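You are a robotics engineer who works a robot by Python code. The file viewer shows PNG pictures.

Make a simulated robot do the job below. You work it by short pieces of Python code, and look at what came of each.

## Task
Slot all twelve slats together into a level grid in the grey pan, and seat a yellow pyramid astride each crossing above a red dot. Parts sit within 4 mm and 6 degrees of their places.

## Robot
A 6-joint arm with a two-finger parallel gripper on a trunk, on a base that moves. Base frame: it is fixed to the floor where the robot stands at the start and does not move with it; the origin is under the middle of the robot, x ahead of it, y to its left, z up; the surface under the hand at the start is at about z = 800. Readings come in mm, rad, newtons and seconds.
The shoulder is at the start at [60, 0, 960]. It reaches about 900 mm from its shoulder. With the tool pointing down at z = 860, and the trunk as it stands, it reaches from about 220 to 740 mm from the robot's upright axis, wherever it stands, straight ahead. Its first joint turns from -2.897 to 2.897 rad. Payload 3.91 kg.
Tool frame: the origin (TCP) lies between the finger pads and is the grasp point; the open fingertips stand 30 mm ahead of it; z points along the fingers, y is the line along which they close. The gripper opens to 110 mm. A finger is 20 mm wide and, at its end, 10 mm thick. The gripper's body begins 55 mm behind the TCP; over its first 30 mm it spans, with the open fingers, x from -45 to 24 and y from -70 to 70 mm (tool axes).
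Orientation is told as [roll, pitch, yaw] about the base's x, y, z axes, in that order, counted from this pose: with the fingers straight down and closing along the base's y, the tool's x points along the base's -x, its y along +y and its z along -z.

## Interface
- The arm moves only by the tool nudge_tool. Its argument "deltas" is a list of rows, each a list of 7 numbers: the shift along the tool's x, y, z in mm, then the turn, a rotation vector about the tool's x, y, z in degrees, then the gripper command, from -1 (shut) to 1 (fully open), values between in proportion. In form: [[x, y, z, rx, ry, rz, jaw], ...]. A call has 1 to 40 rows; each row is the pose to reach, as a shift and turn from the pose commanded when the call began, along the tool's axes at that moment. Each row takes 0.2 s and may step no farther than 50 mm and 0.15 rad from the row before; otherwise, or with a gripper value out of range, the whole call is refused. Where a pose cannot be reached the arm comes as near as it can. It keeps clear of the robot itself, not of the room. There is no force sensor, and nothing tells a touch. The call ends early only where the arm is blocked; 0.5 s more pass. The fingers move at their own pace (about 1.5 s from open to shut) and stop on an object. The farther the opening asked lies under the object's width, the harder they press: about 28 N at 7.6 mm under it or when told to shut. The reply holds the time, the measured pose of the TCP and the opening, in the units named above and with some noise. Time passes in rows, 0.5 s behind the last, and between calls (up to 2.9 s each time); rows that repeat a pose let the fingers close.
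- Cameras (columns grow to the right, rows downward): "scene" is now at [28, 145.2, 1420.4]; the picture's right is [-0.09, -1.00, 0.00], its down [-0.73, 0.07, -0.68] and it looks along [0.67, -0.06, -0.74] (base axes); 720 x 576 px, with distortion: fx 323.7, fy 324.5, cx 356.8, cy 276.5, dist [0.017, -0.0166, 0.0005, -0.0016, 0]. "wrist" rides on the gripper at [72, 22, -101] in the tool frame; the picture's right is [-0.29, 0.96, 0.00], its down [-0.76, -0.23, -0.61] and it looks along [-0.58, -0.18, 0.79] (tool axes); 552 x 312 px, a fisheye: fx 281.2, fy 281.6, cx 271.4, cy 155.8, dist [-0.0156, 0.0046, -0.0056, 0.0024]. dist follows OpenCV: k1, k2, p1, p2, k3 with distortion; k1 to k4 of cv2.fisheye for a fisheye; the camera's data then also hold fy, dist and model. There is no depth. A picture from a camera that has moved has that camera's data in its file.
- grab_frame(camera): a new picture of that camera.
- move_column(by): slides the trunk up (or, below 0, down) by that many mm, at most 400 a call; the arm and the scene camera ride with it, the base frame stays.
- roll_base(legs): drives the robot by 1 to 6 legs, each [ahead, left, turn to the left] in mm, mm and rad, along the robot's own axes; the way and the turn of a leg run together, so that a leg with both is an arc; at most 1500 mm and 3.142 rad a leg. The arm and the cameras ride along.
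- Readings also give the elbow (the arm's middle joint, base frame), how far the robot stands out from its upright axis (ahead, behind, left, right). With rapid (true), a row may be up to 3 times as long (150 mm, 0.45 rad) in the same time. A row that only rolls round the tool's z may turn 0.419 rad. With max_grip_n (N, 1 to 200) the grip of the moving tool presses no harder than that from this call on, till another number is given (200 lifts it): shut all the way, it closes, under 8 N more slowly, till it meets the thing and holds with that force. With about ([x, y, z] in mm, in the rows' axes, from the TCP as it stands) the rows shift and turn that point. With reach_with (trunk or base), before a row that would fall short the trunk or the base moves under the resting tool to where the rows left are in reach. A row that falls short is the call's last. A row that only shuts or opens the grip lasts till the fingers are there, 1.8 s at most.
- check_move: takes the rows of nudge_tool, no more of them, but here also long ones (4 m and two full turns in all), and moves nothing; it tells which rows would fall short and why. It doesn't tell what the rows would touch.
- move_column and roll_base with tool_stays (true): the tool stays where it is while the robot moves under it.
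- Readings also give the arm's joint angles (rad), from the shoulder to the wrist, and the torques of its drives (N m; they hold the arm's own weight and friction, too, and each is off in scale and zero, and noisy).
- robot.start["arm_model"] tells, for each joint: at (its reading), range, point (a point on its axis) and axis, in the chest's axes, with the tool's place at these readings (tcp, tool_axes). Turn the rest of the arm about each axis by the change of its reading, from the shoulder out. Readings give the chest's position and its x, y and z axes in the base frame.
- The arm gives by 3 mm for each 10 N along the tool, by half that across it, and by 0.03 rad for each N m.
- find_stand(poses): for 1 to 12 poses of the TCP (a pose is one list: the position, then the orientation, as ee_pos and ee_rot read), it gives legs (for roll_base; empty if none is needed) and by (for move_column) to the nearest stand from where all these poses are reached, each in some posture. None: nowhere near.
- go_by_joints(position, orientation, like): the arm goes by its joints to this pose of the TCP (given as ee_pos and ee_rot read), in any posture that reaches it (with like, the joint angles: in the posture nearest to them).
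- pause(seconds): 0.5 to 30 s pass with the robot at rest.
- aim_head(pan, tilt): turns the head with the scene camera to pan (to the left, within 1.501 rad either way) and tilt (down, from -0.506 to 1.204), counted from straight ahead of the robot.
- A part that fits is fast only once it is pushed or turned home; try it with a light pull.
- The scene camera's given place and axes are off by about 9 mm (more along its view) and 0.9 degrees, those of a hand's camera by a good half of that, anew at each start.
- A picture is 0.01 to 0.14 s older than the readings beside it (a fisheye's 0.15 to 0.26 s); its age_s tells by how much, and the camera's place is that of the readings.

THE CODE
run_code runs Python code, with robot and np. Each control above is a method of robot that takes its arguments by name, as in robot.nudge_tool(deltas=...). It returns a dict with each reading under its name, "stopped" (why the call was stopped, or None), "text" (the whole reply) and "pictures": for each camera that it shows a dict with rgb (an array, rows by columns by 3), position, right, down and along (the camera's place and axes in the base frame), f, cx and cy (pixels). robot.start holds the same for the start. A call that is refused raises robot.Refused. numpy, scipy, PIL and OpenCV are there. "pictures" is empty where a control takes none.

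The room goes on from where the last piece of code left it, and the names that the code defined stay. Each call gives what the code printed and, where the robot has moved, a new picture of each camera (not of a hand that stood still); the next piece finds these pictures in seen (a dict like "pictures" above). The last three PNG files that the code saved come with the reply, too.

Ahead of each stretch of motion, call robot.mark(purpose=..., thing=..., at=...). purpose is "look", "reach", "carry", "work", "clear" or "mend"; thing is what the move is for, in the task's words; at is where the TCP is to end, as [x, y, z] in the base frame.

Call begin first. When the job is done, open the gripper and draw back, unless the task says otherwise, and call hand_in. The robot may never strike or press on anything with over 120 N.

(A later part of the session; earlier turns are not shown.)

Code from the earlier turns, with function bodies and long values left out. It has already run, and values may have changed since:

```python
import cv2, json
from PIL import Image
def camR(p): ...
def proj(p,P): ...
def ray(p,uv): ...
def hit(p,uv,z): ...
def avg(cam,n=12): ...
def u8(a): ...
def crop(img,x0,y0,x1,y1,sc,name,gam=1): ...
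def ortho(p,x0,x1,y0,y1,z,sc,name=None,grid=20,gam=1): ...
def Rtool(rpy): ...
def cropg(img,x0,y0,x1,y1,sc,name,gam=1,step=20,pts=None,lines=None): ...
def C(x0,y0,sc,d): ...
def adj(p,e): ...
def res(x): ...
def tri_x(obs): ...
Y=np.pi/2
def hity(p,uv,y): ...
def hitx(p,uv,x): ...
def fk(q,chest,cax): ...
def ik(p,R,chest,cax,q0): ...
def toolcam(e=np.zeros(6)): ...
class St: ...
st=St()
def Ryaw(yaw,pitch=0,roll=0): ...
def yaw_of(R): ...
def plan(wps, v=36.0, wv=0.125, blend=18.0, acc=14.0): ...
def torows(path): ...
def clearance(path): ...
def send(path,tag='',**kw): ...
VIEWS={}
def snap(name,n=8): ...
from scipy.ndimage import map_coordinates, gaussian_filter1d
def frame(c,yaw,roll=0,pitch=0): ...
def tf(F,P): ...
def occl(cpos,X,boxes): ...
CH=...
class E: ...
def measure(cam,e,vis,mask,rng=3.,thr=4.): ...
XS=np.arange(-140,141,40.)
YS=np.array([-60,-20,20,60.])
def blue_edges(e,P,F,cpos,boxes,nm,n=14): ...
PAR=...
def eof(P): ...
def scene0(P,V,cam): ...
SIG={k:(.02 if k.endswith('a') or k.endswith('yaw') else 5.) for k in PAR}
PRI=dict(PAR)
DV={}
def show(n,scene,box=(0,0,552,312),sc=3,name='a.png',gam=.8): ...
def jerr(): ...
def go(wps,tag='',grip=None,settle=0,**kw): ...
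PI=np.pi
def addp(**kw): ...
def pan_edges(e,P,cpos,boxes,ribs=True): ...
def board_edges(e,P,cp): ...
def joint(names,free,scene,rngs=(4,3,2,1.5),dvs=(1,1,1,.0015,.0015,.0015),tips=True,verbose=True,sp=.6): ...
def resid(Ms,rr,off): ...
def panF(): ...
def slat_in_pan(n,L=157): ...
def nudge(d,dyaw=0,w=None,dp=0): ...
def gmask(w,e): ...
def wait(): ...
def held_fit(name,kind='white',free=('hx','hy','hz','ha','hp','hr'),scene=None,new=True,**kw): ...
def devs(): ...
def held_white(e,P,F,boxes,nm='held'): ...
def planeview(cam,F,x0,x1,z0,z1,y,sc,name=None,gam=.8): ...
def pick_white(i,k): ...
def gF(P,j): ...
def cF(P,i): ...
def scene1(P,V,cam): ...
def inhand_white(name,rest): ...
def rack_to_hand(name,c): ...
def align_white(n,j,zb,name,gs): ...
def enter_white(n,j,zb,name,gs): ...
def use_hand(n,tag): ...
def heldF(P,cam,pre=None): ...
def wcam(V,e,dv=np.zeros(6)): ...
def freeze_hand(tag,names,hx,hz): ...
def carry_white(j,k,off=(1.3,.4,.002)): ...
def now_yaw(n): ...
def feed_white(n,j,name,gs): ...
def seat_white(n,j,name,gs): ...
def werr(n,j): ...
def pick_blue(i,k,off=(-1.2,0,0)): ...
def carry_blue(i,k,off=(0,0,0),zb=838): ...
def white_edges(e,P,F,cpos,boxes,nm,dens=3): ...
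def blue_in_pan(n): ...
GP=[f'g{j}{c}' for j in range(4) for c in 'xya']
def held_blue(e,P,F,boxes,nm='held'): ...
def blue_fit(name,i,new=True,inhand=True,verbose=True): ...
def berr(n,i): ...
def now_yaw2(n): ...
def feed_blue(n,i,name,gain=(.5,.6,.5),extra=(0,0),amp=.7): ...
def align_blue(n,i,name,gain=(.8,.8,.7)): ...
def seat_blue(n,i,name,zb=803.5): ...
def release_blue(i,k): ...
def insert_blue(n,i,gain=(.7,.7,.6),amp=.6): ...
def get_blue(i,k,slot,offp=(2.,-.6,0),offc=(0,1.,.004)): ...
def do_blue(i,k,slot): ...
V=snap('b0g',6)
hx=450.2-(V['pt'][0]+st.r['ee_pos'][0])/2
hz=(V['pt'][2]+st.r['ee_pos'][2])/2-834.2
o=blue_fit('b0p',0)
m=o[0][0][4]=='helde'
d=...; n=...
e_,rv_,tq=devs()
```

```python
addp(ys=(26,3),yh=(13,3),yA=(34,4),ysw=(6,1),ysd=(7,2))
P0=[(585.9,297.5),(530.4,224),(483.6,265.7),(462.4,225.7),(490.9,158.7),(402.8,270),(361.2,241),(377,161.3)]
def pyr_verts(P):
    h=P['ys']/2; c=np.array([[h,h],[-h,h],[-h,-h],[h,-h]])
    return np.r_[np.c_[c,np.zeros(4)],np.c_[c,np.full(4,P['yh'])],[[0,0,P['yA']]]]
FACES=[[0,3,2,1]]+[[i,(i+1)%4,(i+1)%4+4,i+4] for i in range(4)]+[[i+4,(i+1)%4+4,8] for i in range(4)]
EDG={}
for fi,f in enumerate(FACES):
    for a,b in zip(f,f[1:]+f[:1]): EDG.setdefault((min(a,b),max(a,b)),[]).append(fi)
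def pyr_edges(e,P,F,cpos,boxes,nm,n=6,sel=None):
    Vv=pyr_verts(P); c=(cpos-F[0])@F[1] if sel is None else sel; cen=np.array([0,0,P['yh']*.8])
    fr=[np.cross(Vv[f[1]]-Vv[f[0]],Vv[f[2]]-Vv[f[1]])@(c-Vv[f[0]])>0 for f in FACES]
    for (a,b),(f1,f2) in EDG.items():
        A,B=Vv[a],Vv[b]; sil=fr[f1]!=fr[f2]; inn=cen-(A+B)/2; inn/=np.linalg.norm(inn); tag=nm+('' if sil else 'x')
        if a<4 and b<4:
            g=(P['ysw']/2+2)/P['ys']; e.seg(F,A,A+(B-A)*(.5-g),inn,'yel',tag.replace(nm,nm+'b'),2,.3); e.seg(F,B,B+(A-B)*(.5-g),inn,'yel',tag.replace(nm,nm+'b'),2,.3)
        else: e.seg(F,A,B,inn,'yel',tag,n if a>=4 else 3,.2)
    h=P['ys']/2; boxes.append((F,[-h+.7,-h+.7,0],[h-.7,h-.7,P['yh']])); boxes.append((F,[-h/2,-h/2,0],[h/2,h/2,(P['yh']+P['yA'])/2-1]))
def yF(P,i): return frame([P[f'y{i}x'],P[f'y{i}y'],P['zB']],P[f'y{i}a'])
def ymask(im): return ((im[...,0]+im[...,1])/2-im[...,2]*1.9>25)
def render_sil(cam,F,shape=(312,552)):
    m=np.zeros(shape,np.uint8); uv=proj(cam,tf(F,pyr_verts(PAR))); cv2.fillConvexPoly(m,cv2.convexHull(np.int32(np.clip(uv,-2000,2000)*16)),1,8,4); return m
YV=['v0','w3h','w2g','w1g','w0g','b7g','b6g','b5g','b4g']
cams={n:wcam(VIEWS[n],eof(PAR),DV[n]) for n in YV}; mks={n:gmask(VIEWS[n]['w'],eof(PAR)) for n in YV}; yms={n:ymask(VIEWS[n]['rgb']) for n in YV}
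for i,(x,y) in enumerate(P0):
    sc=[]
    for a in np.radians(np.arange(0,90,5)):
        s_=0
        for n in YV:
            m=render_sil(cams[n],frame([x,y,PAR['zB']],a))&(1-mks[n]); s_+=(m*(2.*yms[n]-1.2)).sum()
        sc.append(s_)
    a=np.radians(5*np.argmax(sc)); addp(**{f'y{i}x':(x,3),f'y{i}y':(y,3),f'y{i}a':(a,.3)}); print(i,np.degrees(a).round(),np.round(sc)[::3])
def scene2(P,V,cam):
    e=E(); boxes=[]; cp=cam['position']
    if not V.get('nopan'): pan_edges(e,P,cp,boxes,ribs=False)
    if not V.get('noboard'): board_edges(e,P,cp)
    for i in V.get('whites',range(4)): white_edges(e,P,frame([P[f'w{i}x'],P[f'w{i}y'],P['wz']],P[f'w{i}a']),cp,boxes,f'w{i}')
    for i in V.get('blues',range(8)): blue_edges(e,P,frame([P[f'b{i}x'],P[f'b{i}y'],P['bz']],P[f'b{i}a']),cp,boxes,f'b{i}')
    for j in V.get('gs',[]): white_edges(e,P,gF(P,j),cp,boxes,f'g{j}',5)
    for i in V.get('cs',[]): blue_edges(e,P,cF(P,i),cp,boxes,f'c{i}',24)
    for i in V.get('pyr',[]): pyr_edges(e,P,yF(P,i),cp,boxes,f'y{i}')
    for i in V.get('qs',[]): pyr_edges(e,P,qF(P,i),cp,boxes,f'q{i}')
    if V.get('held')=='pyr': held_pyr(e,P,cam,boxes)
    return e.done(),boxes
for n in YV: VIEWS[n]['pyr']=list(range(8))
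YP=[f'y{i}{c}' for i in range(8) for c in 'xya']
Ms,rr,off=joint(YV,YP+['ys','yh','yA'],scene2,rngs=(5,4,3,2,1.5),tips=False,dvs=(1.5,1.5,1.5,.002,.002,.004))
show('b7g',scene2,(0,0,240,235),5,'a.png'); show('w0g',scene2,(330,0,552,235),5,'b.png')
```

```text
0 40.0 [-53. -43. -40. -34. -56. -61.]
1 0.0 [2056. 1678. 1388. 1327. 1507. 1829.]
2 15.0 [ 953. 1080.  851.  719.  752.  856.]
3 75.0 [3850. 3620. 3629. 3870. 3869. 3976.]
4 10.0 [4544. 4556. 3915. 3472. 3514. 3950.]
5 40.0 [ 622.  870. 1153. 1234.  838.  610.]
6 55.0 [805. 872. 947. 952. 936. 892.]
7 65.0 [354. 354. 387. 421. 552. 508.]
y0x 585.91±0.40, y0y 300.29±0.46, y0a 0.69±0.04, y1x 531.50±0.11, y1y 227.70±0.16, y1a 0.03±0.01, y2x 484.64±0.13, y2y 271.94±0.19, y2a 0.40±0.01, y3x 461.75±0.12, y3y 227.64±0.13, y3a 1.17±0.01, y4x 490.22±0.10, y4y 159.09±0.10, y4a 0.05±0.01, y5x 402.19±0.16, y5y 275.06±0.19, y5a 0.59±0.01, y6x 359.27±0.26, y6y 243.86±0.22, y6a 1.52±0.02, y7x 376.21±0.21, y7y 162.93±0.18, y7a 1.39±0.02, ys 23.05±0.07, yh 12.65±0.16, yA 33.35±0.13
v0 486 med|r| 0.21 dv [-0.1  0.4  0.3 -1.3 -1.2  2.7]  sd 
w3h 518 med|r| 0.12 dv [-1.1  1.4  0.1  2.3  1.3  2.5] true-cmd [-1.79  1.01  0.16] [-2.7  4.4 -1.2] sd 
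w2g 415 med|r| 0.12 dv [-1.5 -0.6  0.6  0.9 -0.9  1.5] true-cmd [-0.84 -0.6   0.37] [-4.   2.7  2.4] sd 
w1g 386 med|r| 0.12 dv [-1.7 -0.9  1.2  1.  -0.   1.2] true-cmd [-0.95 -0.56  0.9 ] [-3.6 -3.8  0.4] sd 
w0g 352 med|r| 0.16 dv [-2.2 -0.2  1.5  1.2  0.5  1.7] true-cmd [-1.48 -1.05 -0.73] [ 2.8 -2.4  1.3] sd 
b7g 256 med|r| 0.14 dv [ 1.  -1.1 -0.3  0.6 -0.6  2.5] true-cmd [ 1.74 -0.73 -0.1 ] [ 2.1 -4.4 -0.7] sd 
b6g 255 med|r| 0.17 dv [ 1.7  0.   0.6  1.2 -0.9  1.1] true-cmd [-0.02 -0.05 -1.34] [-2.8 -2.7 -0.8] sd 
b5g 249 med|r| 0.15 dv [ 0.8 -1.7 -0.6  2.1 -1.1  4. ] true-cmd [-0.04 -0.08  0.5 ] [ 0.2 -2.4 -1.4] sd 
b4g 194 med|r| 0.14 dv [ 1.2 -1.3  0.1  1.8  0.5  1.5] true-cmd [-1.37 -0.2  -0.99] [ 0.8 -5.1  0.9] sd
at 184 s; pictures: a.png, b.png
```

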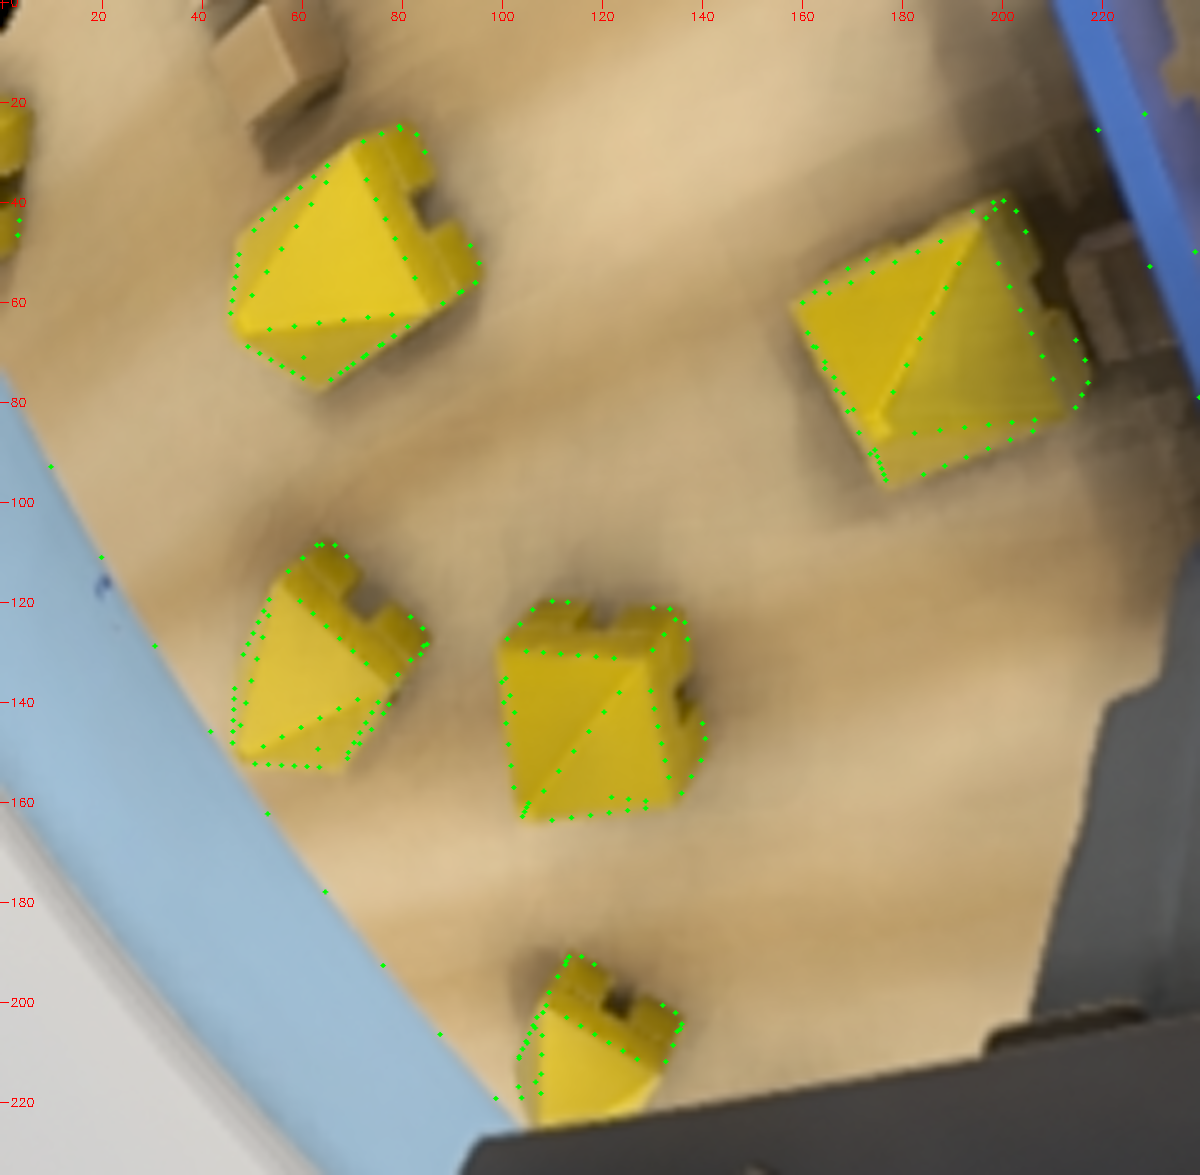

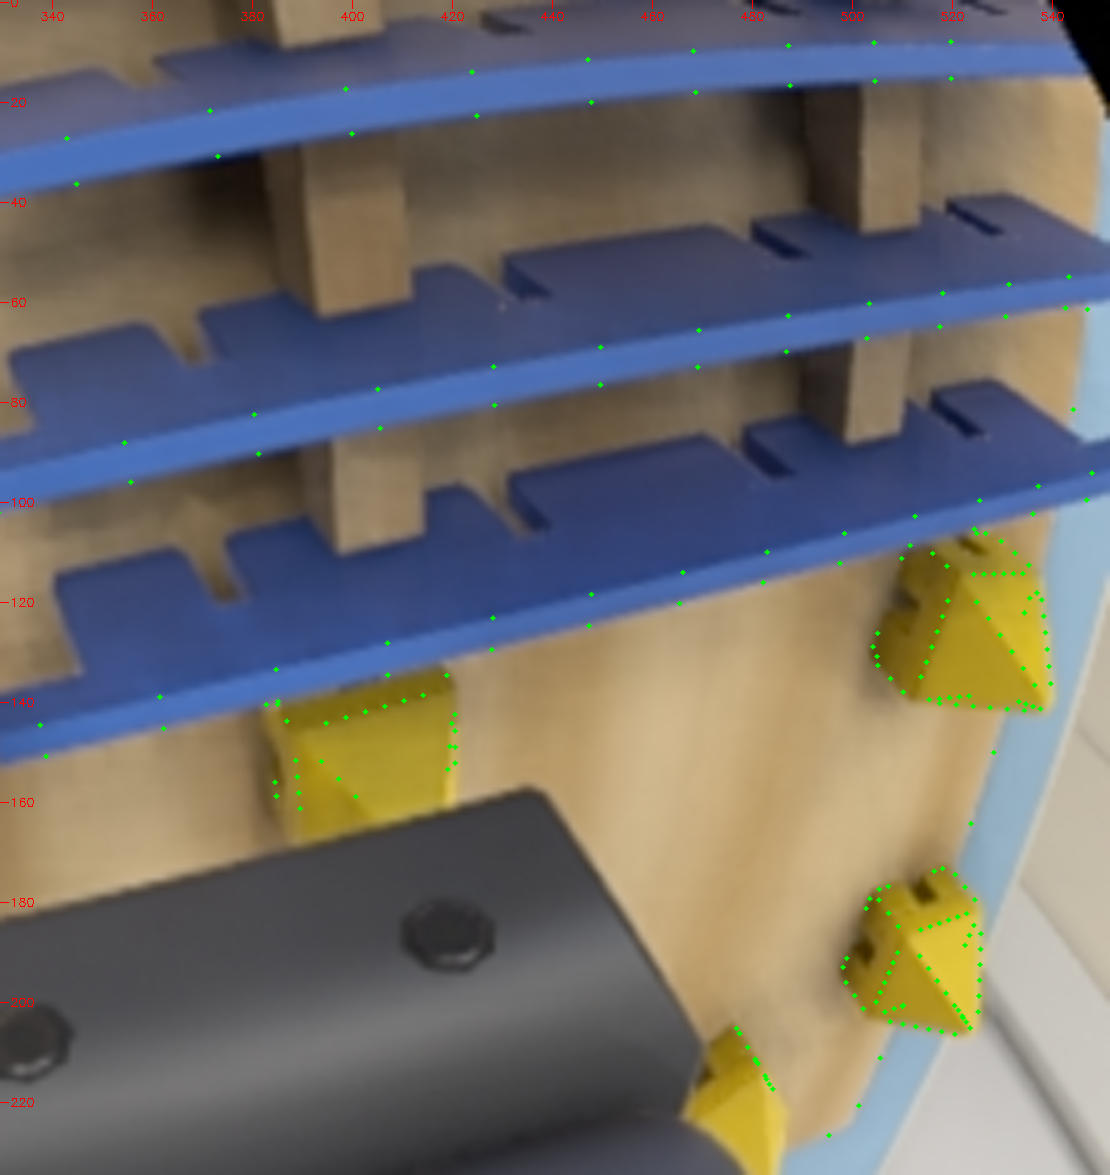

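```python
ims=[]
for n,i in (('b7g',1),('b7g',5),('b7g',2),('b6g',3),('b5g',4),('b4g',4),('b5g',3),('w2g',3)):
    cam=wcam(VIEWS[n],eof(PAR),DV[n]); F=yF(PAR,i); c=(cam['position']-F[0])@F[1]; k=int(np.round(np.arctan2(c[1],c[0])/Y+1))
    F2=frame(F[0],PAR[f'y{i}a']+k*Y); ims.append(planeview(cam,F2,-16,16,-4,20,-PAR['ys']/2,11,None,.8))
Image.fromarray(np.vstack([np.hstack(ims[:4]),np.hstack(ims[4:])])).save('a.png')
for i in range(8): print(i,round(PAR[f'y{i}x'],1),round(PAR[f'y{i}y'],1),round(np.degrees(PAR[f'y{i}a']),1),'dir',round(np.degrees(np.arctan2(PAR[f'y{i}y']+400,PAR[f'y{i}x']-675))),round(np.hypot(PAR[f'y{i}y']+400,PAR[f'y{i}x']-675)))
```

```text
0 585.9 300.3 39.7 dir 97 706
1 531.5 227.7 1.6 dir 103 644
2 484.6 271.9 22.8 dir 106 698
3 461.8 227.6 67.3 dir 109 663
4 490.2 159.1 3.1 dir 108 589
5 402.2 275.1 33.7 dir 112 728
6 359.3 243.9 87.4 dir 116 717
7 376.2 162.9 79.8 dir 118 637
at 184 s; pictures: a.png
```

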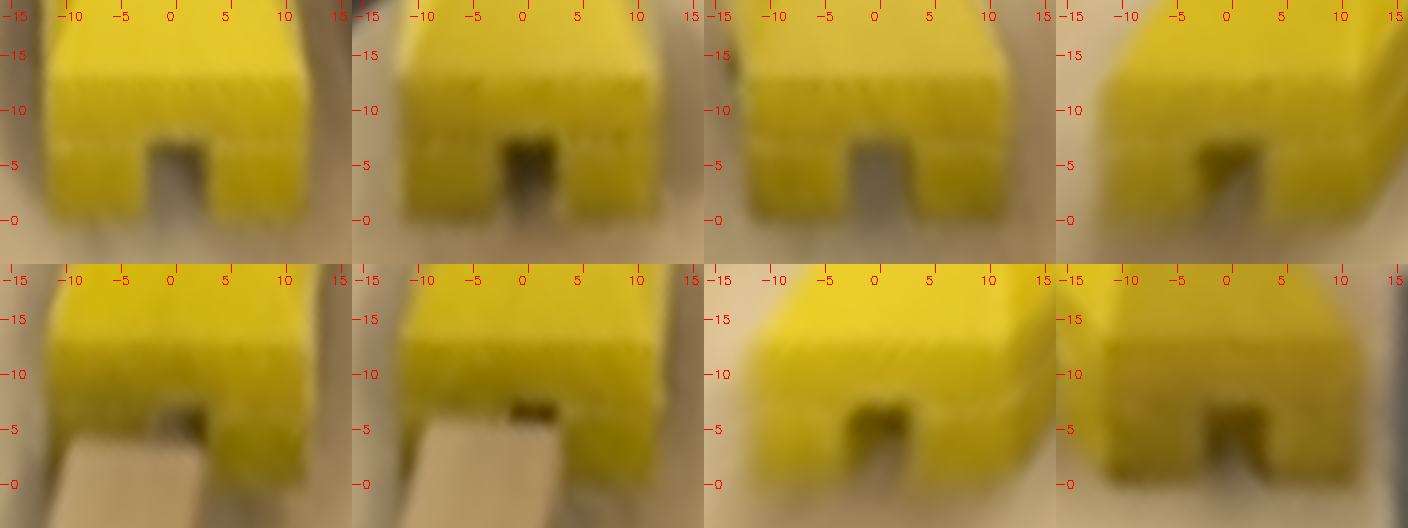

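```python
PAR.update(ysw=5.9,ysd=7.)
REST=list(range(8)); QS=[]; QP={}
def pick_pyr(i,k,yawdeg,first=False,off=(.5,-.3)):
    a=PAR[f'y{i}a']; yaw=a+np.round((np.radians(yawdeg)-a)/Y)*Y; x,y=PAR[f'y{i}x']-off[0],PAR[f'y{i}y']-off[1]
    robot.mark(purpose="reach",thing=f"yellow pyramid {k}",at=[x,y,840])
    up=nudge([0,0,(884 if first else 888)-st.p[2]])
    go([(up[0],Ryaw(yaw_of(st.R)),st.w,22),([x,y,884],Ryaw(yaw),34),([x,y,840],Ryaw(yaw),34,14)],f'to y{i}',blend=12,wv=.14,v=45,grip=0)
    n=f'y{i}g'; V=snap(n,8); V.update(whites=[],blues=[],pyr=list(REST),nopan=True,w=30); V['yi']=i
    Ms,rr,off_=joint([n],[f'y{j}{c}' for j in REST for c in 'xya' if False],scene2,rngs=(6,4,3,2),tips=False,dvs=(1.5,1.5,1.5,.002,.002,.005))
    cam=wcam(V,eof(PAR),DV[n]); h=(yF(PAR,i)[0]-cam['pt'])@cam['Rt']; print('foot in hand',h.round(2),'width',st.r['width'])
    PAR.update(hx=h[0],hz=h[2],hy=0,ha=0,hp=0,hr=0); PRI.update(hx=h[0],hz=h[2],hy=0); REST.remove(i); return n
release_blue(0,8)
n=pick_pyr(1,1,180,first=True); show(n,scene2)
```

```text
release 1 rows t 184.3 cmd [729.4 179.  849.5] 1.5766 ee-cmd [ 1.7 -0.3 -1.2] rot [ 0.  -1.  -1.6] w 11.2 tq [0.29, -19.05, 0.19, -5.06, 0.11, -0.05, -0.07] cl 46 {"joints allow a turn about the tool's z of": [3.142, -2.793]}
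to y1 20 rows t 189.0 cmd [531. 228. 840.] -3.1129 ee-cmd [-0.   0.3 -2.6] rot [ 0.2 -6.  -4.1] w 23.4 tq [0.21, -21.24, 0.25, -5.79, 0.05, 0.0, -0.07] cl 23 {"joints allow a turn about the tool's z of": [4.363, -1.571]}
y1g camTCP-cmd [-2.37  1.8  -3.4 ] rot [-0.4 -4.  -1.6] fk-cmd [-0.5 -1.5 -0.8]
y1g 83 med|r| 0.23 dv [ 1.  -3.2  1.5 -1.3  0.9  0.7] true-cmd [-1.4  -1.4  -1.91] [-1.7 -3.1 -0.9] sd [0.1  0.13 0.12 1.37 1.54 1.25]
foot in hand [ 1.82 -1.1  34.37] width 23.4
at 189 s; pictures: scene, wrist, a.png
```

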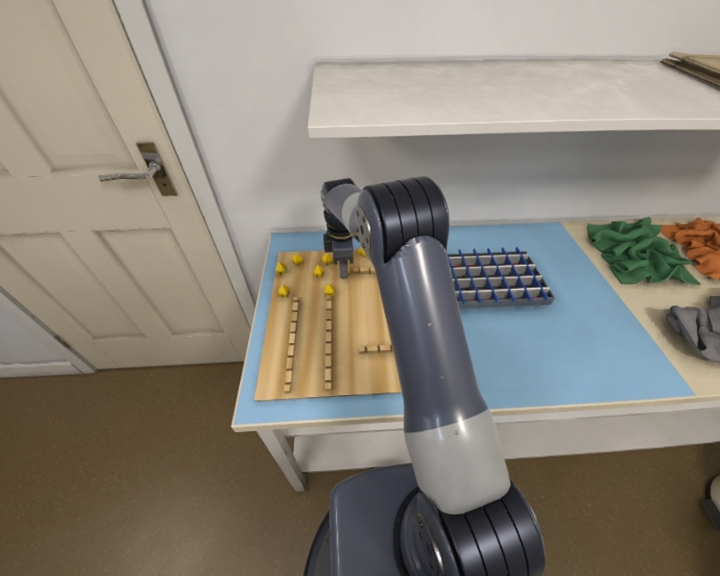

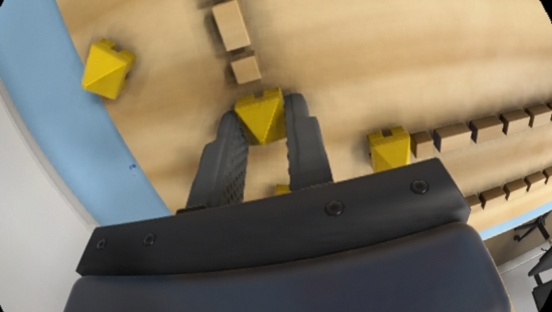

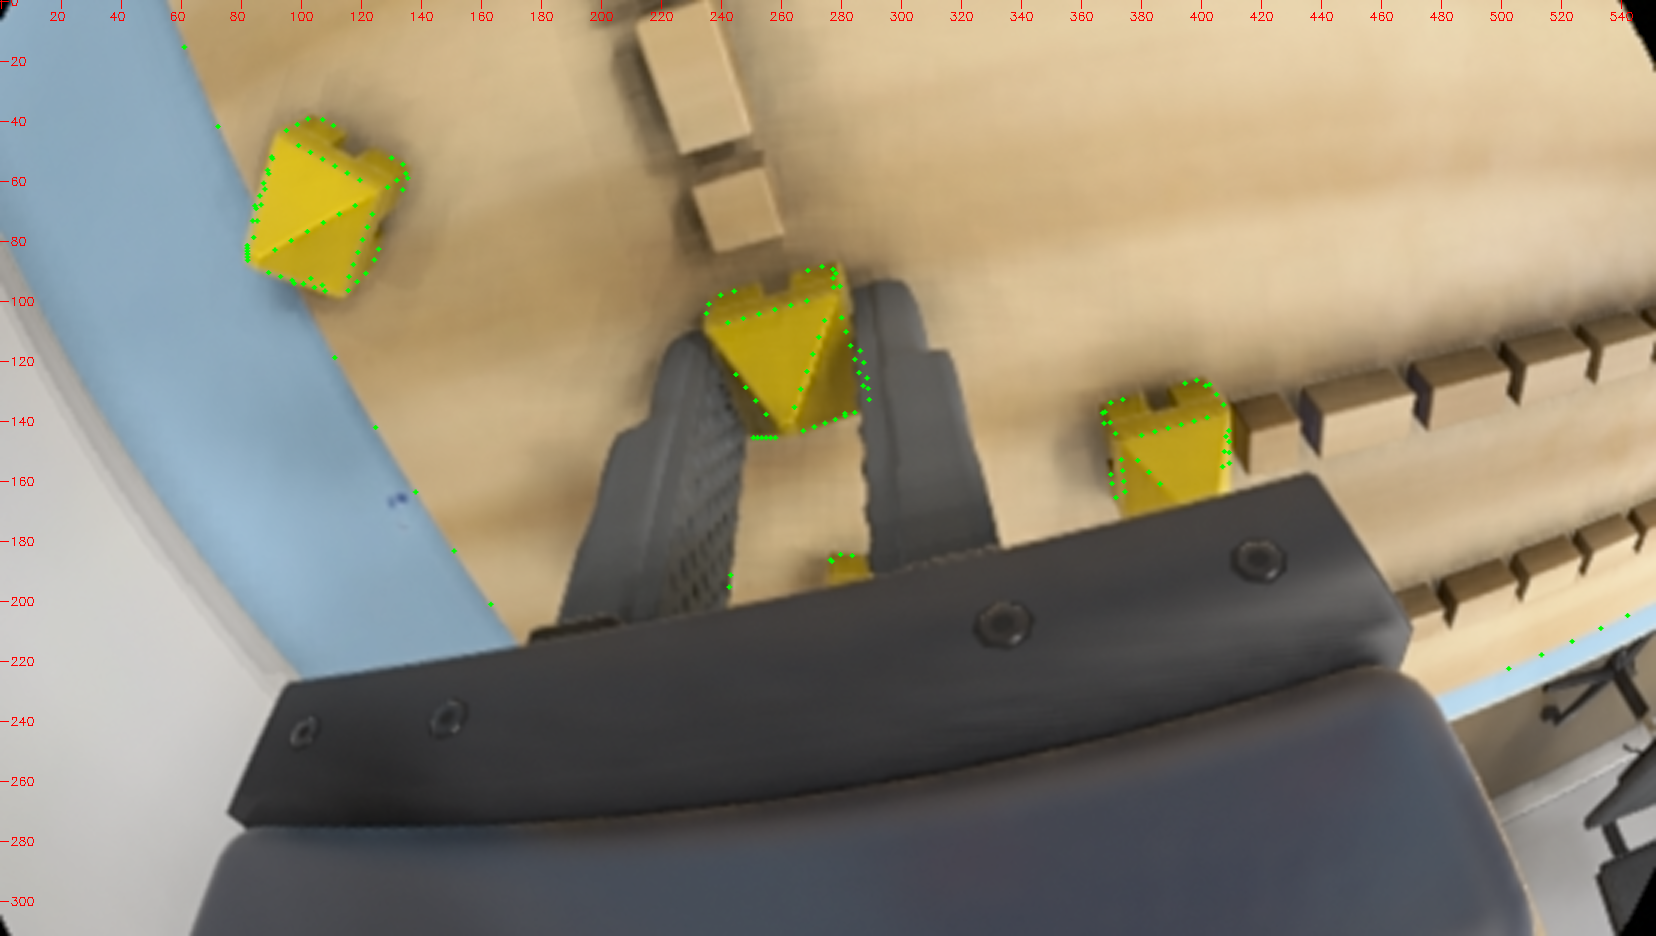

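```python
src=None
def measure(cam,e,vis,mask,rng=3.,thr=4.):
    uv=proj(cam,e.X); t=proj(cam,e.X+.5*e.T)-uv; t/=np.linalg.norm(t,axis=1)[:,None]+1e-12
    n=np.stack([-t[:,1],t[:,0]],1); n*=np.sign(((proj(cam,e.X+.3*e.I)-uv)*n).sum(1)+1e-12)[:,None]
    H,Wd=cam['rgb'].shape[:2]; hp_=np.char.startswith(e.nm,'heldP')
    ok=(vis|hp_)&(uv[:,0]>2)&(uv[:,0]<Wd-3)&(uv[:,1]>2)&(uv[:,1]<H-3)
    idx=np.where(ok)[0]
    if mask is not None: idx=idx[(mask[np.round(uv[idx,1]).astype(int),np.round(uv[idx,0]).astype(int)]==0)|hp_[idx]]
    if len(idx)==0: return idx,np.zeros((0,2)),np.zeros((0,2)),np.zeros(0)
    s_=np.arange(-rng-1.5,rng+1.51,.25)
    G=uv[idx,None,None]+s_[None,:,None,None]*n[idx,None,None]+np.array([-1,0,1.])[None,None,:,None]*t[idx,None,None]
    im=np.float32(cam['rgb']); Gs=G.reshape(len(idx),-1,2).astype(np.float32)
    val=cv2.remap(im,Gs[...,0].copy(),Gs[...,1].copy(),cv2.INTER_CUBIC,borderMode=cv2.BORDER_REPLICATE).reshape(len(idx),len(s_),3,3).mean(2)
    pr=(val*np.array([CH[e.ch[i]] for i in idx])[:,None]).sum(2)
    g=gaussian_filter1d(pr,2.2,axis=1,order=1,mode='nearest')*4
    sc=g*np.exp(-.5*(s_/(rng*1.2))**2); pk=(g[:,1:-1]>=g[:,:-2])&(g[:,1:-1]>g[:,2:])&(np.abs(s_[1:-1])<=rng)
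    k=np.argmax(np.where(pk,sc[:,1:-1],-1e9),1)+1; ar=np.arange(len(idx)); a,b,c=g[ar,k-1],g[ar,k],g[ar,k+1]
    off=s_[k]+.25*.5*(a-c)/np.minimum(a-2*b+c,-1e-9); good=pk[ar,k-1]&(b>thr)
    return idx[good],(uv[idx]+off[:,None]*n[idx])[good],n[idx][good],b[good]
CH['yel2']=[.6,.4,-1.0]
def held_pyr(e,P,cam,boxes):
    F=heldF(P,cam); h=P['ys']/2; z=P['yh']; A=[0,0,P['yA']]   # frame: x = tool x, y = -tool y, z up
    for s_ in(-1,1): e.seg(F,[h,s_*4.6,0],[h,s_*10,0],[-1,0,0],'yel2','heldPb',6,0)
    e.seg(F,[h,h,z],A,[0,-1,0],'yel2','heldPl',12,.15)
    e.seg(F,[-h,-3.5,z],[-h,-8,z],[1,0,0],'yel2','heldPk',6,0)
    boxes.append((F,[-h-1,-h-1,0],[h+1,h+1,z+1])); boxes.append((F,[-h*.6,-h*.6,0],[h*.6,h*.6,P['yA']-4]))
def crossing(i,j):
    # where blue slat i meets white slat j, in the pan's frame
    k=PAR['pitch']/40
    return np.array([XS[i]*k+PAR[f'c{i}x']-PAR[f'c{i}a']*YS[j], YS[j]*k+PAR[f'g{j}y']+PAR[f'g{j}a']*XS[i]])
def carry_pyr(k,i,j,off=(1.3,0),zb=839.):
    t=tf(panF(),[*crossing(i,j),0]); x,y=t[0]-PAR['hx']-off[0],t[1]-off[1]; R=Ryaw(PI+PAR['pyaw'])
    robot.mark(purpose="carry",thing=f"yellow pyramid {k}",at=[t[0]-PAR['hx'],t[1],828.5+PAR['hz']])
    go([nudge([0,0,885-st.p[2]])+(20,),([x,y,885],R,0),([x,y,zb+PAR['hz']],R,0,8)],'carry',blend=12,wv=.14,v=45); wait()
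def pyr_fit(name,i,j,inhand=True,new=True):
    if new:
        V=snap(name,12); V.update(whites=[],blues=[],gs=[0,1,2,3],cs=list(range(8)),qs=list(QS),noboard=True,held='pyr'); DV[name]=np.array([0,0,0,0,0,.001])
    CP=[f'c{m}{c}' for m in range(max(i-2,0),min(i+3,8)) for c in 'xa']; G2=[f'g{m}{c}' for m in range(4) for c in 'ya']
    for k in CP+G2: PRI[k]=PAR[k]; SIG[k]=(.003 if k[0]=='c' else .001) if k[-1]=='a' else .4
    kw=dict(tips=False,dvs=(2,2,2,.002,.002,.008))
    joint([name],[],scene2,rngs=(5,3,2),verbose=False,**kw)
    o=joint([name],(['hx','hy','hz'] if inhand else [])+CP+G2,scene2,rngs=(2.5,2,1.5),verbose=False,**kw)
    cam=wcam(VIEWS[name],eof(PAR),DV[name]); d,X=perr(name,i,j)
    print(name,'hand',np.round([PAR['hx'],PAR['hy'],PAR['hz']],2),'true-cmd',(cam['pt']-st.p).round(2),'foot',X.round(2),'err',d.round(2),'tq',st.r['joint torques']); return o
def perr(n,i,j):
    cam=wcam(VIEWS[n],eof(PAR),DV[n]); Fp=panF(); X=(heldF(PAR,cam)[0]-Fp[0])@Fp[1]; return crossing(i,j)-X[:2],X
for i in range(8): PAR[f'c{i}z']=PRI[f'c{i}z']=.4; PAR[f'c{i}p']=0; PAR[f'c{i}x']=.4+.06*(i-3.5)*1.0
PAR['bt']=4.2
SIG.update(hx=.6,hy=.15,hz=.6)
carry_pyr(1,7,3)
resid(*pyr_fit('y1p',7,3)); show('y1p',scene2,name='b.png')
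def showh(n,box=(205,55,335,175),sc=9,name='a.png'):
    V=VIEWS[n]; cam=wcam(V,eof(PAR),DV[n]); e,bx=scene2(PAR,V,cam); m=np.char.startswith(e.nm,'held'); cropg(V['rgb'],*box,sc,name,.8,10,pts=proj(cam,e.X[m]))
showh('y1p')
```

```text
carry 18 rows t 193.2 cmd [1007.4  239.2  873.4] -3.1368 ee-cmd [ 2.3  0.  -1.3] rot [-6.  -3.  -2.2] w 23.4 tq [0.16, -24.91, 0.22, -6.76, 0.04, 0.04, -0.05] cl 19 {"joints allow a turn about the tool's z of": [5.061, -0.873]}
pause t 193.7 ee-cmd [ 2.1  0.1 -1.2] rot [-6.  -3.  -2.2] w 23.4
y1p camTCP-cmd [ 0.53  0.91 -1.93] rot [-6.5 -1.7 -2.6] fk-cmd [ 1.8 -1.8 -1.4]
y1p hand [ 2.3  -0.2  33.23] true-cmd [ 2.42 -0.74 -2.5 ] foot [141.84  59.08 837.65] err [-2.96  0.67] tq [0.2, -24.85, 0.16, -6.65, 0.03, 0.0, -0.05]
{'c5': (4, -0.33, 0.35), 'c5e': (1, 1.53, 0.0), 'c6': (36, -0.0, 0.38), 'c7': (33, -0.07, 0.23), 'c7e': (1, 1.47, 0.0), 'dot': (14, 0.14, 0.42), 'g0': (23, 0.05, 0.11), 'g0e': (6, 0.92, 0.23), 'g1': (18, 0.02, 0.12), 'g1e': (4, 1.03, 0.27), 'g2': (16, -0.04, 0.18), 'g2e': (3, 1.29, 0.05), 'g3': (4, -0.04, 0.15), 'g3e': (2, 1.53, 0.03), 'heldPb': (12, 0.58, 0.46), 'heldPk': (6, 0.57, 0.16), 'heldPl': (12, 0.25, 0.12), 'panbot': (20, -0.33, 0.08), 'panin': (41, -0.02, 0.31), 'panout': (20, 0.41, 0.15)}
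at 194 s; pictures: scene, wrist, b.png, a.png
```

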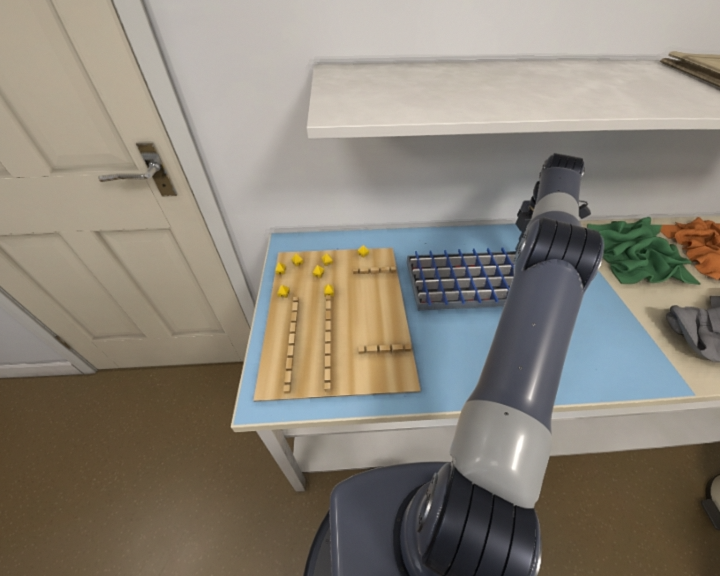

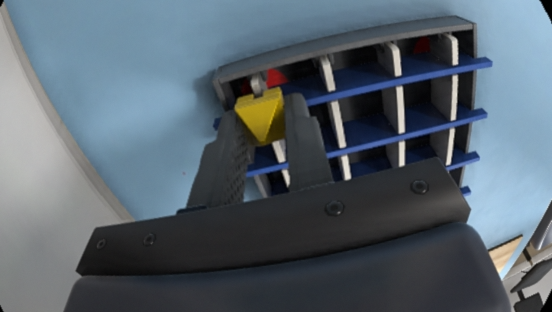

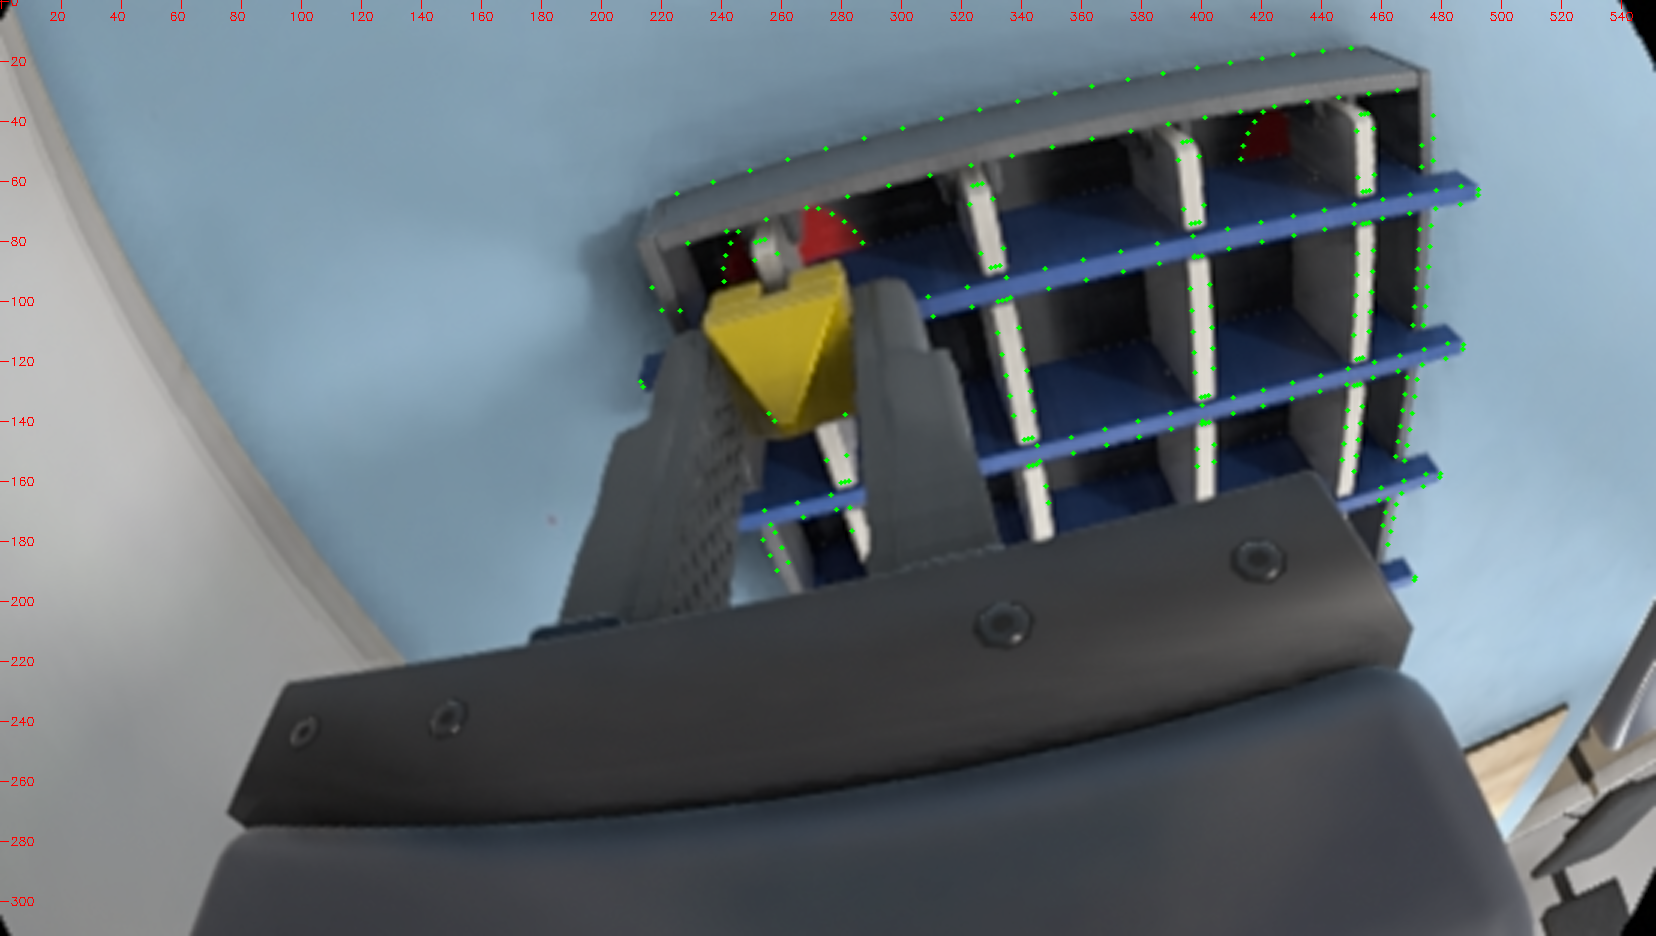

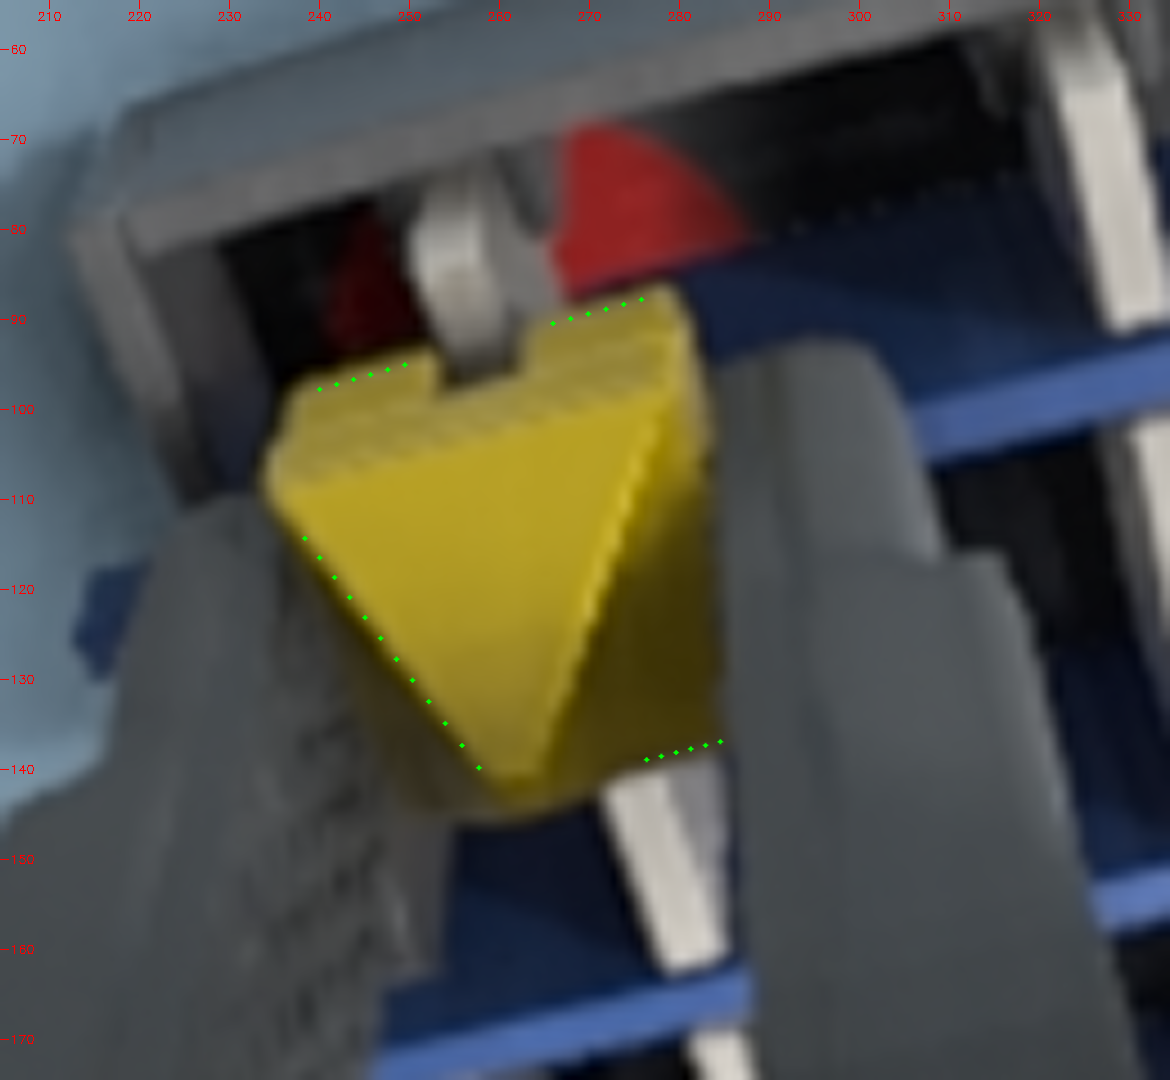

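```python
addp(hs=(23.6,.6))
def held_pyr(e,P,cam,boxes):
    F=heldF(P,cam); h=P['hs']/2; z=P['yh']+.2; A=[0,0,P['yA']+.4]
    for s_ in(-1,1): e.seg(F,[h,s_*4.6,0],[h,s_*10,0],[-1,0,0],'yel2','heldPb',6,0)
    e.seg(F,[h,h,z],A,[0,-1,0],'yel2','heldPl',12,.15)
    e.seg(F,[-h,-3.5,z],[-h,-8,z],[1,0,0],'yel2','heldPk',6,0)
    boxes.append((F,[-h-1,-h-1,0],[h+1,h+1,z+1])); boxes.append((F,[-h*.6,-h*.6,0],[h*.6,h*.6,P['yA']-4]))
SIG.update(hz=.3,hy=.1); PRI['hy']=-.05
resid(*joint(['y1p'],['hx','hy','hz','hs','c7x','c7a','c6x','c7z','c6z','g0x','g1x','g2x','g3x'],scene2,rngs=(2,1.5),tips=False,dvs=(2,2,2,.002,.002,.008)))
print(perr('y1p',7,3))
```

```text
hx 1.81±0.18, hy -0.15±0.08, hz 34.14±0.26, hs 23.85±0.21, c7x 0.12±0.24, c7a 0.0004±0.0018, c6x 0.50±0.39, c7z 2.33±0.46, c6z 1.49±0.52, g0x -0.02±0.26, g1x 0.18±0.27, g2x 0.25±0.28, g3x 0.52±0.29
y1p 281 med|r| 0.17 dv [ 1.9 -1.6 -0.3 -0.5  0.8  2.6] true-cmd [ 2.46 -0.71 -2.28] [-7.  -0.9  0. ] sd [0.14 0.1  0.23 1.41 1.65 1.06]
{'c5': (4, -0.51, 0.5), 'c5e': (1, 1.57, 0.0), 'c6': (35, 0.01, 0.27), 'c7': (34, -0.11, 0.31), 'c7e': (2, -0.28, 0.02), 'dot': (14, 0.06, 0.33), 'g0': (23, 0.06, 0.11), 'g0e': (6, 0.92, 0.19), 'g1': (18, 0.02, 0.11), 'g1e': (6, 1.43, 0.32), 'g2': (16, -0.1, 0.17), 'g2e': (6, 1.63, 0.25), 'g3': (4, 0.11, 0.16), 'g3e': (2, 1.67, 0.03), 'heldPb': (12, 0.1, 0.44), 'heldPk': (6, -0.12, 0.09), 'heldPl': (12, 0.26, 0.05), 'panbot': (20, -0.24, 0.06), 'panin': (40, 0.0, 0.24), 'panout': (20, 0.37, 0.12)}
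(array([-1.696,  0.679]), array([141.39 ,  59.076, 836.96 ]))
at 194 s; pictures: none, as the robot has not moved
```

```python
GV=['b5p','b4p','b3p','b2p','b1p','b0p','b0q','y1p']
for n in GV[:-1]: VIEWS[n]['held_old']=VIEWS[n].get('held'); VIEWS[n]['held']=None
for i in range(8):
    for c,s_ in zip('xyazp',(.7,.7,.005,2,.02)): SIG[f'c{i}{c}']=s_; PRI[f'c{i}{c}']=dict(x=.4,y=.3,a=0,z=.4,p=0)[c]
for j in range(4):
    for c,s_ in zip('xya',(.7,.5,.002)): SIG[f'g{j}{c}']=s_; PRI[f'g{j}{c}']=dict(x=.3,y=.3,a=0)[c]
fr=[f'c{i}{c}' for i in range(1,8) for c in 'xyazp']+GP+['pitch','gz','bt','wt','wg','bL','wL','pL','pW','pzr','pze','pzf','zt','pt','pte','dr','hx','hz']
Ms,rr,off=joint(GV,fr,scene2,rngs=(3,2.5,2,1.5),tips=False,dvs=(1.5,1.5,1.2,.002,.002,.004))
resid(Ms[-1:],rr,off[-2:]); print(perr('y1p',7,3))
```

```text
c1x 0.26±0.49, c1y 0.30±0.70, c1a 0.0000±0.0043, c1z -0.61±1.11, c1p 0.0007±0.0103, c2x -0.64±0.27, c2y 0.62±0.34, c2a -0.0016±0.0039, c2z 2.05±0.42, c2p 0.0042±0.0059, c3x 1.43±0.21, c3y 0.43±0.33, c3a 0.0028±0.0033, c3z -1.02±0.28, c3p -0.0026±0.0044, c4x 0.44±0.18, c4y 0.43±0.34, c4a 0.0012±0.0031, c4z 0.36±0.21, c4p -0.0007±0.0037, c5x 0.86±0.16, c5y 0.02±0.34, c5a 0.0000±0.0027, c5z 0.04±0.18, c5p 0.0009±0.0031, c6x 0.17±0.08, c6y -0.01±0.35, c6a -0.0003±0.0013, c6z 0.35±0.10, c6p -0.0010±0.0014, c7x 0.15±0.10, c7y 0.25±0.37, c7a -0.0002±0.0016, c7z 0.80±0.11, c7p 0.0024±0.0017, g0x 0.19±0.07, g0y 0.48±0.06, g0a -0.0005±0.0004, g1x 0.30±0.06, g1y 0.51±0.06, g1a -0.0003±0.0004, g2x 0.34±0.07, g2y 0.49±0.06, g2a -0.0003±0.0004, g3x 0.42±0.08, g3y 0.46±0.08, g3a -0.0012±0.0005, pitch 39.60±0.12, gz 835.27±0.58, bt 4.29±0.04, wt 4.32±0.03, wg 6.40±0.11, bL 183.72±0.83, wL 315.40±1.01, pL 326.58±1.04, pW 167.63±0.54, pzr 826.42±0.61, pze 826.33±0.61, pzf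 806.22±0.66, zt 799.39±0.88, pt 3.15±0.06, pte 3.21±0.10, dr 15.95±0.07, hx 1.81±0.16, hz 34.14±0.23
b5p 541 med|r| 0.14 dv [-2.3 -1.2  0.1  0.1  0.6  1.1] true-cmd [-0.84 -0.56  0.56] [-3.6  1.3 -0.7] sd 
b4p 587 med|r| 0.14 dv [-2.  -1.2  0.2 -2.6 -0.8 -1. ] true-cmd [-0.02 -0.57 -0.59] [-4.2  3.1  3.1] sd 
b3p 636 med|r| 0.11 dv [ 0.2 -1.  -0.5  0.5  1.  -1. ] true-cmd [ 0.66 -2.22  0.57] [ 2.6 -3.2 -3.5] sd 
b2p 688 med|r| 0.15 dv [-1.2 -2.4  0.8 -0.5 -0.5  0.7] true-cmd [ 1.27 -1.01 -0.49] [ 1.4 -3.8  1.3] sd 
b1p 756 med|r| 0.13 dv [ 0.8 -1.  -0.8  0.9  1.  -1.3] true-cmd [ 2.36 -0.84 -0.22] [ 1.3  2.5 -0. ] sd 
b0p 741 med|r| 0.16 dv [ 2.3 -1.1 -0.3 -0.4  1.  -1.3] true-cmd [ 1.9  -1.7  -0.07] [ 3.1  0.8 -1.4] sd 
b0q 625 med|r| 0.14 dv [ 1.3 -2.2  0.3  0.5  1.1 -0.2] true-cmd [ 3.31 -1.25  6.21] [ 3.  -1.2 -1.1] sd 
y1p 279 med|r| 0.13 dv [ 1.3 -1.7 -0.2  0.   0.5  1.8] true-cmd [ 1.79 -0.82 -2.17] [-6.5 -1.2 -0.7] sd 
{'c5': (5, -0.97, 0.79), 'c6': (35, -0.01, 0.27), 'c7': (34, -0.16, 0.36), 'c7e': (2, 0.06, 0.02), 'dot': (13, 0.67, 0.31), 'g0': (23, 0.01, 0.1), 'g0e': (6, -0.1, 0.08), 'g1': (18, -0.02, 0.11), 'g1e': (6, 0.19, 0.14), 'g2': (16, -0.17, 0.13), 'g2e': (6, 0.28, 0.06), 'g3': (3, -0.18, 0.19), 'g3e': (2, 0.29, 0.03), 'heldPb': (12, 0.09, 0.44), 'heldPk': (6, -0.13, 0.09), 'heldPl': (12, 0.26, 0.05), 'panbot': (20, 0.01, 0.06), 'panin': (40, -0.12, 0.25), 'panout': (20, 0.01, 0.08)}
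(array([-1.947,  0.709]), array([140.717,  58.984, 837.07 ]))
at 194 s; pictures: none, as the robot has not moved
```

```python
PAR['pitch']=39.87
for i in (1,2,3): PAR[f'c{i}z']=.3; PAR[f'c{i}x']=.4; PAR[f'c{i}p']=0
fr2=[k for k in fr if k not in ('pitch','c1z','c2z','c3z','c1p','c2p','c3p')]
joint(GV,fr2,scene2,rngs=(2,1.5),tips=False,dvs=(1.5,1.5,1.2,.002,.002,.004),verbose=False); print({k:round(PAR[k],2) for k in ('gz','pzr','pzf','c7z','c6z','c5z','c4z','c7x','hx','hz')},perr('y1p',7,3))
def feed_pyr(n,i,j,name,gain=.8,amp=.9):
    d,X=perr(n,i,j); d=d*gain; top=PAR['gz']+.5; z0=X[2]; print('corr',d.round(2))
    depth=PAR['hz']-30.4     # foot below the fingertips
    seq=[(0,0,min(z0-top,2.5)),(0,0,.6),(0,0,-.7),(1,0,-1.2),(.3,.95,-1.5),(-.8,.6,-1.7),(-.8,-.6,-1.9),(.3,-.95,-2.1),(0,0,-min(depth-.3,3.4))]
    send([nudge([d[0]+amp*x,d[1]+amp*y,top+z-z0]) for x,y,z in seq],'feed'); wait()
    return pyr_fit(name,i,j,inhand=True)
PRI.update(hx=PAR['hx'],hz=PAR['hz'])
resid(*feed_pyr('y1p',7,3,'y1q')); showh('y1q')
```

```text
{'gz': np.float64(834.35), 'pzr': np.float64(825.48), 'pzf': np.float64(805.15), 'c7z': np.float64(0.85), 'c6z': np.float64(0.39), 'c5z': np.float64(0.07), 'c4z': np.float64(0.5), 'c7x': np.float64(0.17), 'hx': np.float64(1.8), 'hz': np.float64(34.14)} (array([-2.413,  0.891]), array([142.127,  59.249, 837.103]))
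corr [-1.93  0.71]
feed 9 rows t 195.9 cmd [1005.5  239.9  867.7] -3.1368 ee-cmd [ 1.  -1.1  0.5] rot [-6.  -2.  -2.2] w 23.4 tq [0.14, -24.88, 0.21, -6.84, 0.01, 0.08, -0.06] cl 73 {"joints allow a turn about the tool's z of": [5.061, -0.873]}
pause t 196.5 ee-cmd [ 1.  -1.   0.5] rot [-6.  -2.  -2.2] w 23.4
y1q camTCP-cmd [ 0.59  0.44 -0.33] rot [-7.  -2.3 -1. ] fk-cmd [ 0.3 -1.8  0.6]
y1q hand [ 1.97 -0.13 33.92] true-cmd [ 1.82 -0.87 -0.6 ] foot [139.02  59.6  833.2 ] err [0.5  0.48] tq [0.18, -24.87, 0.14, -6.65, 0.02, 0.01, -0.06]
{'c4': (1, 0.28, 0.0), 'c5': (5, -0.48, 0.38), 'c6': (36, -0.02, 0.35), 'c6e': (1, 0.36, 0.0), 'c7': (34, -0.15, 0.33), 'c7e': (2, -0.17, 0.01), 'dot': (14, 0.77, 0.38), 'g0': (23, -0.03, 0.08), 'g0e': (6, -0.11, 0.07), 'g1': (18, -0.09, 0.09), 'g1e': (6, 0.21, 0.19), 'g2': (16, -0.15, 0.14), 'g2e': (6, 0.37, 0.19), 'g3': (5, -0.1, 0.1), 'g3e': (3, 0.33, 0.08), 'heldPb': (12, 0.11, 0.16), 'heldPk': (6, 0.03, 0.1), 'heldPl': (12, 0.18, 0.05), 'panbot': (20, -0.01, 0.06), 'panin': (42, -0.04, 0.24), 'panout': (20, 0.07, 0.11)}
at 196 s; pictures: scene, wrist, a.png
```

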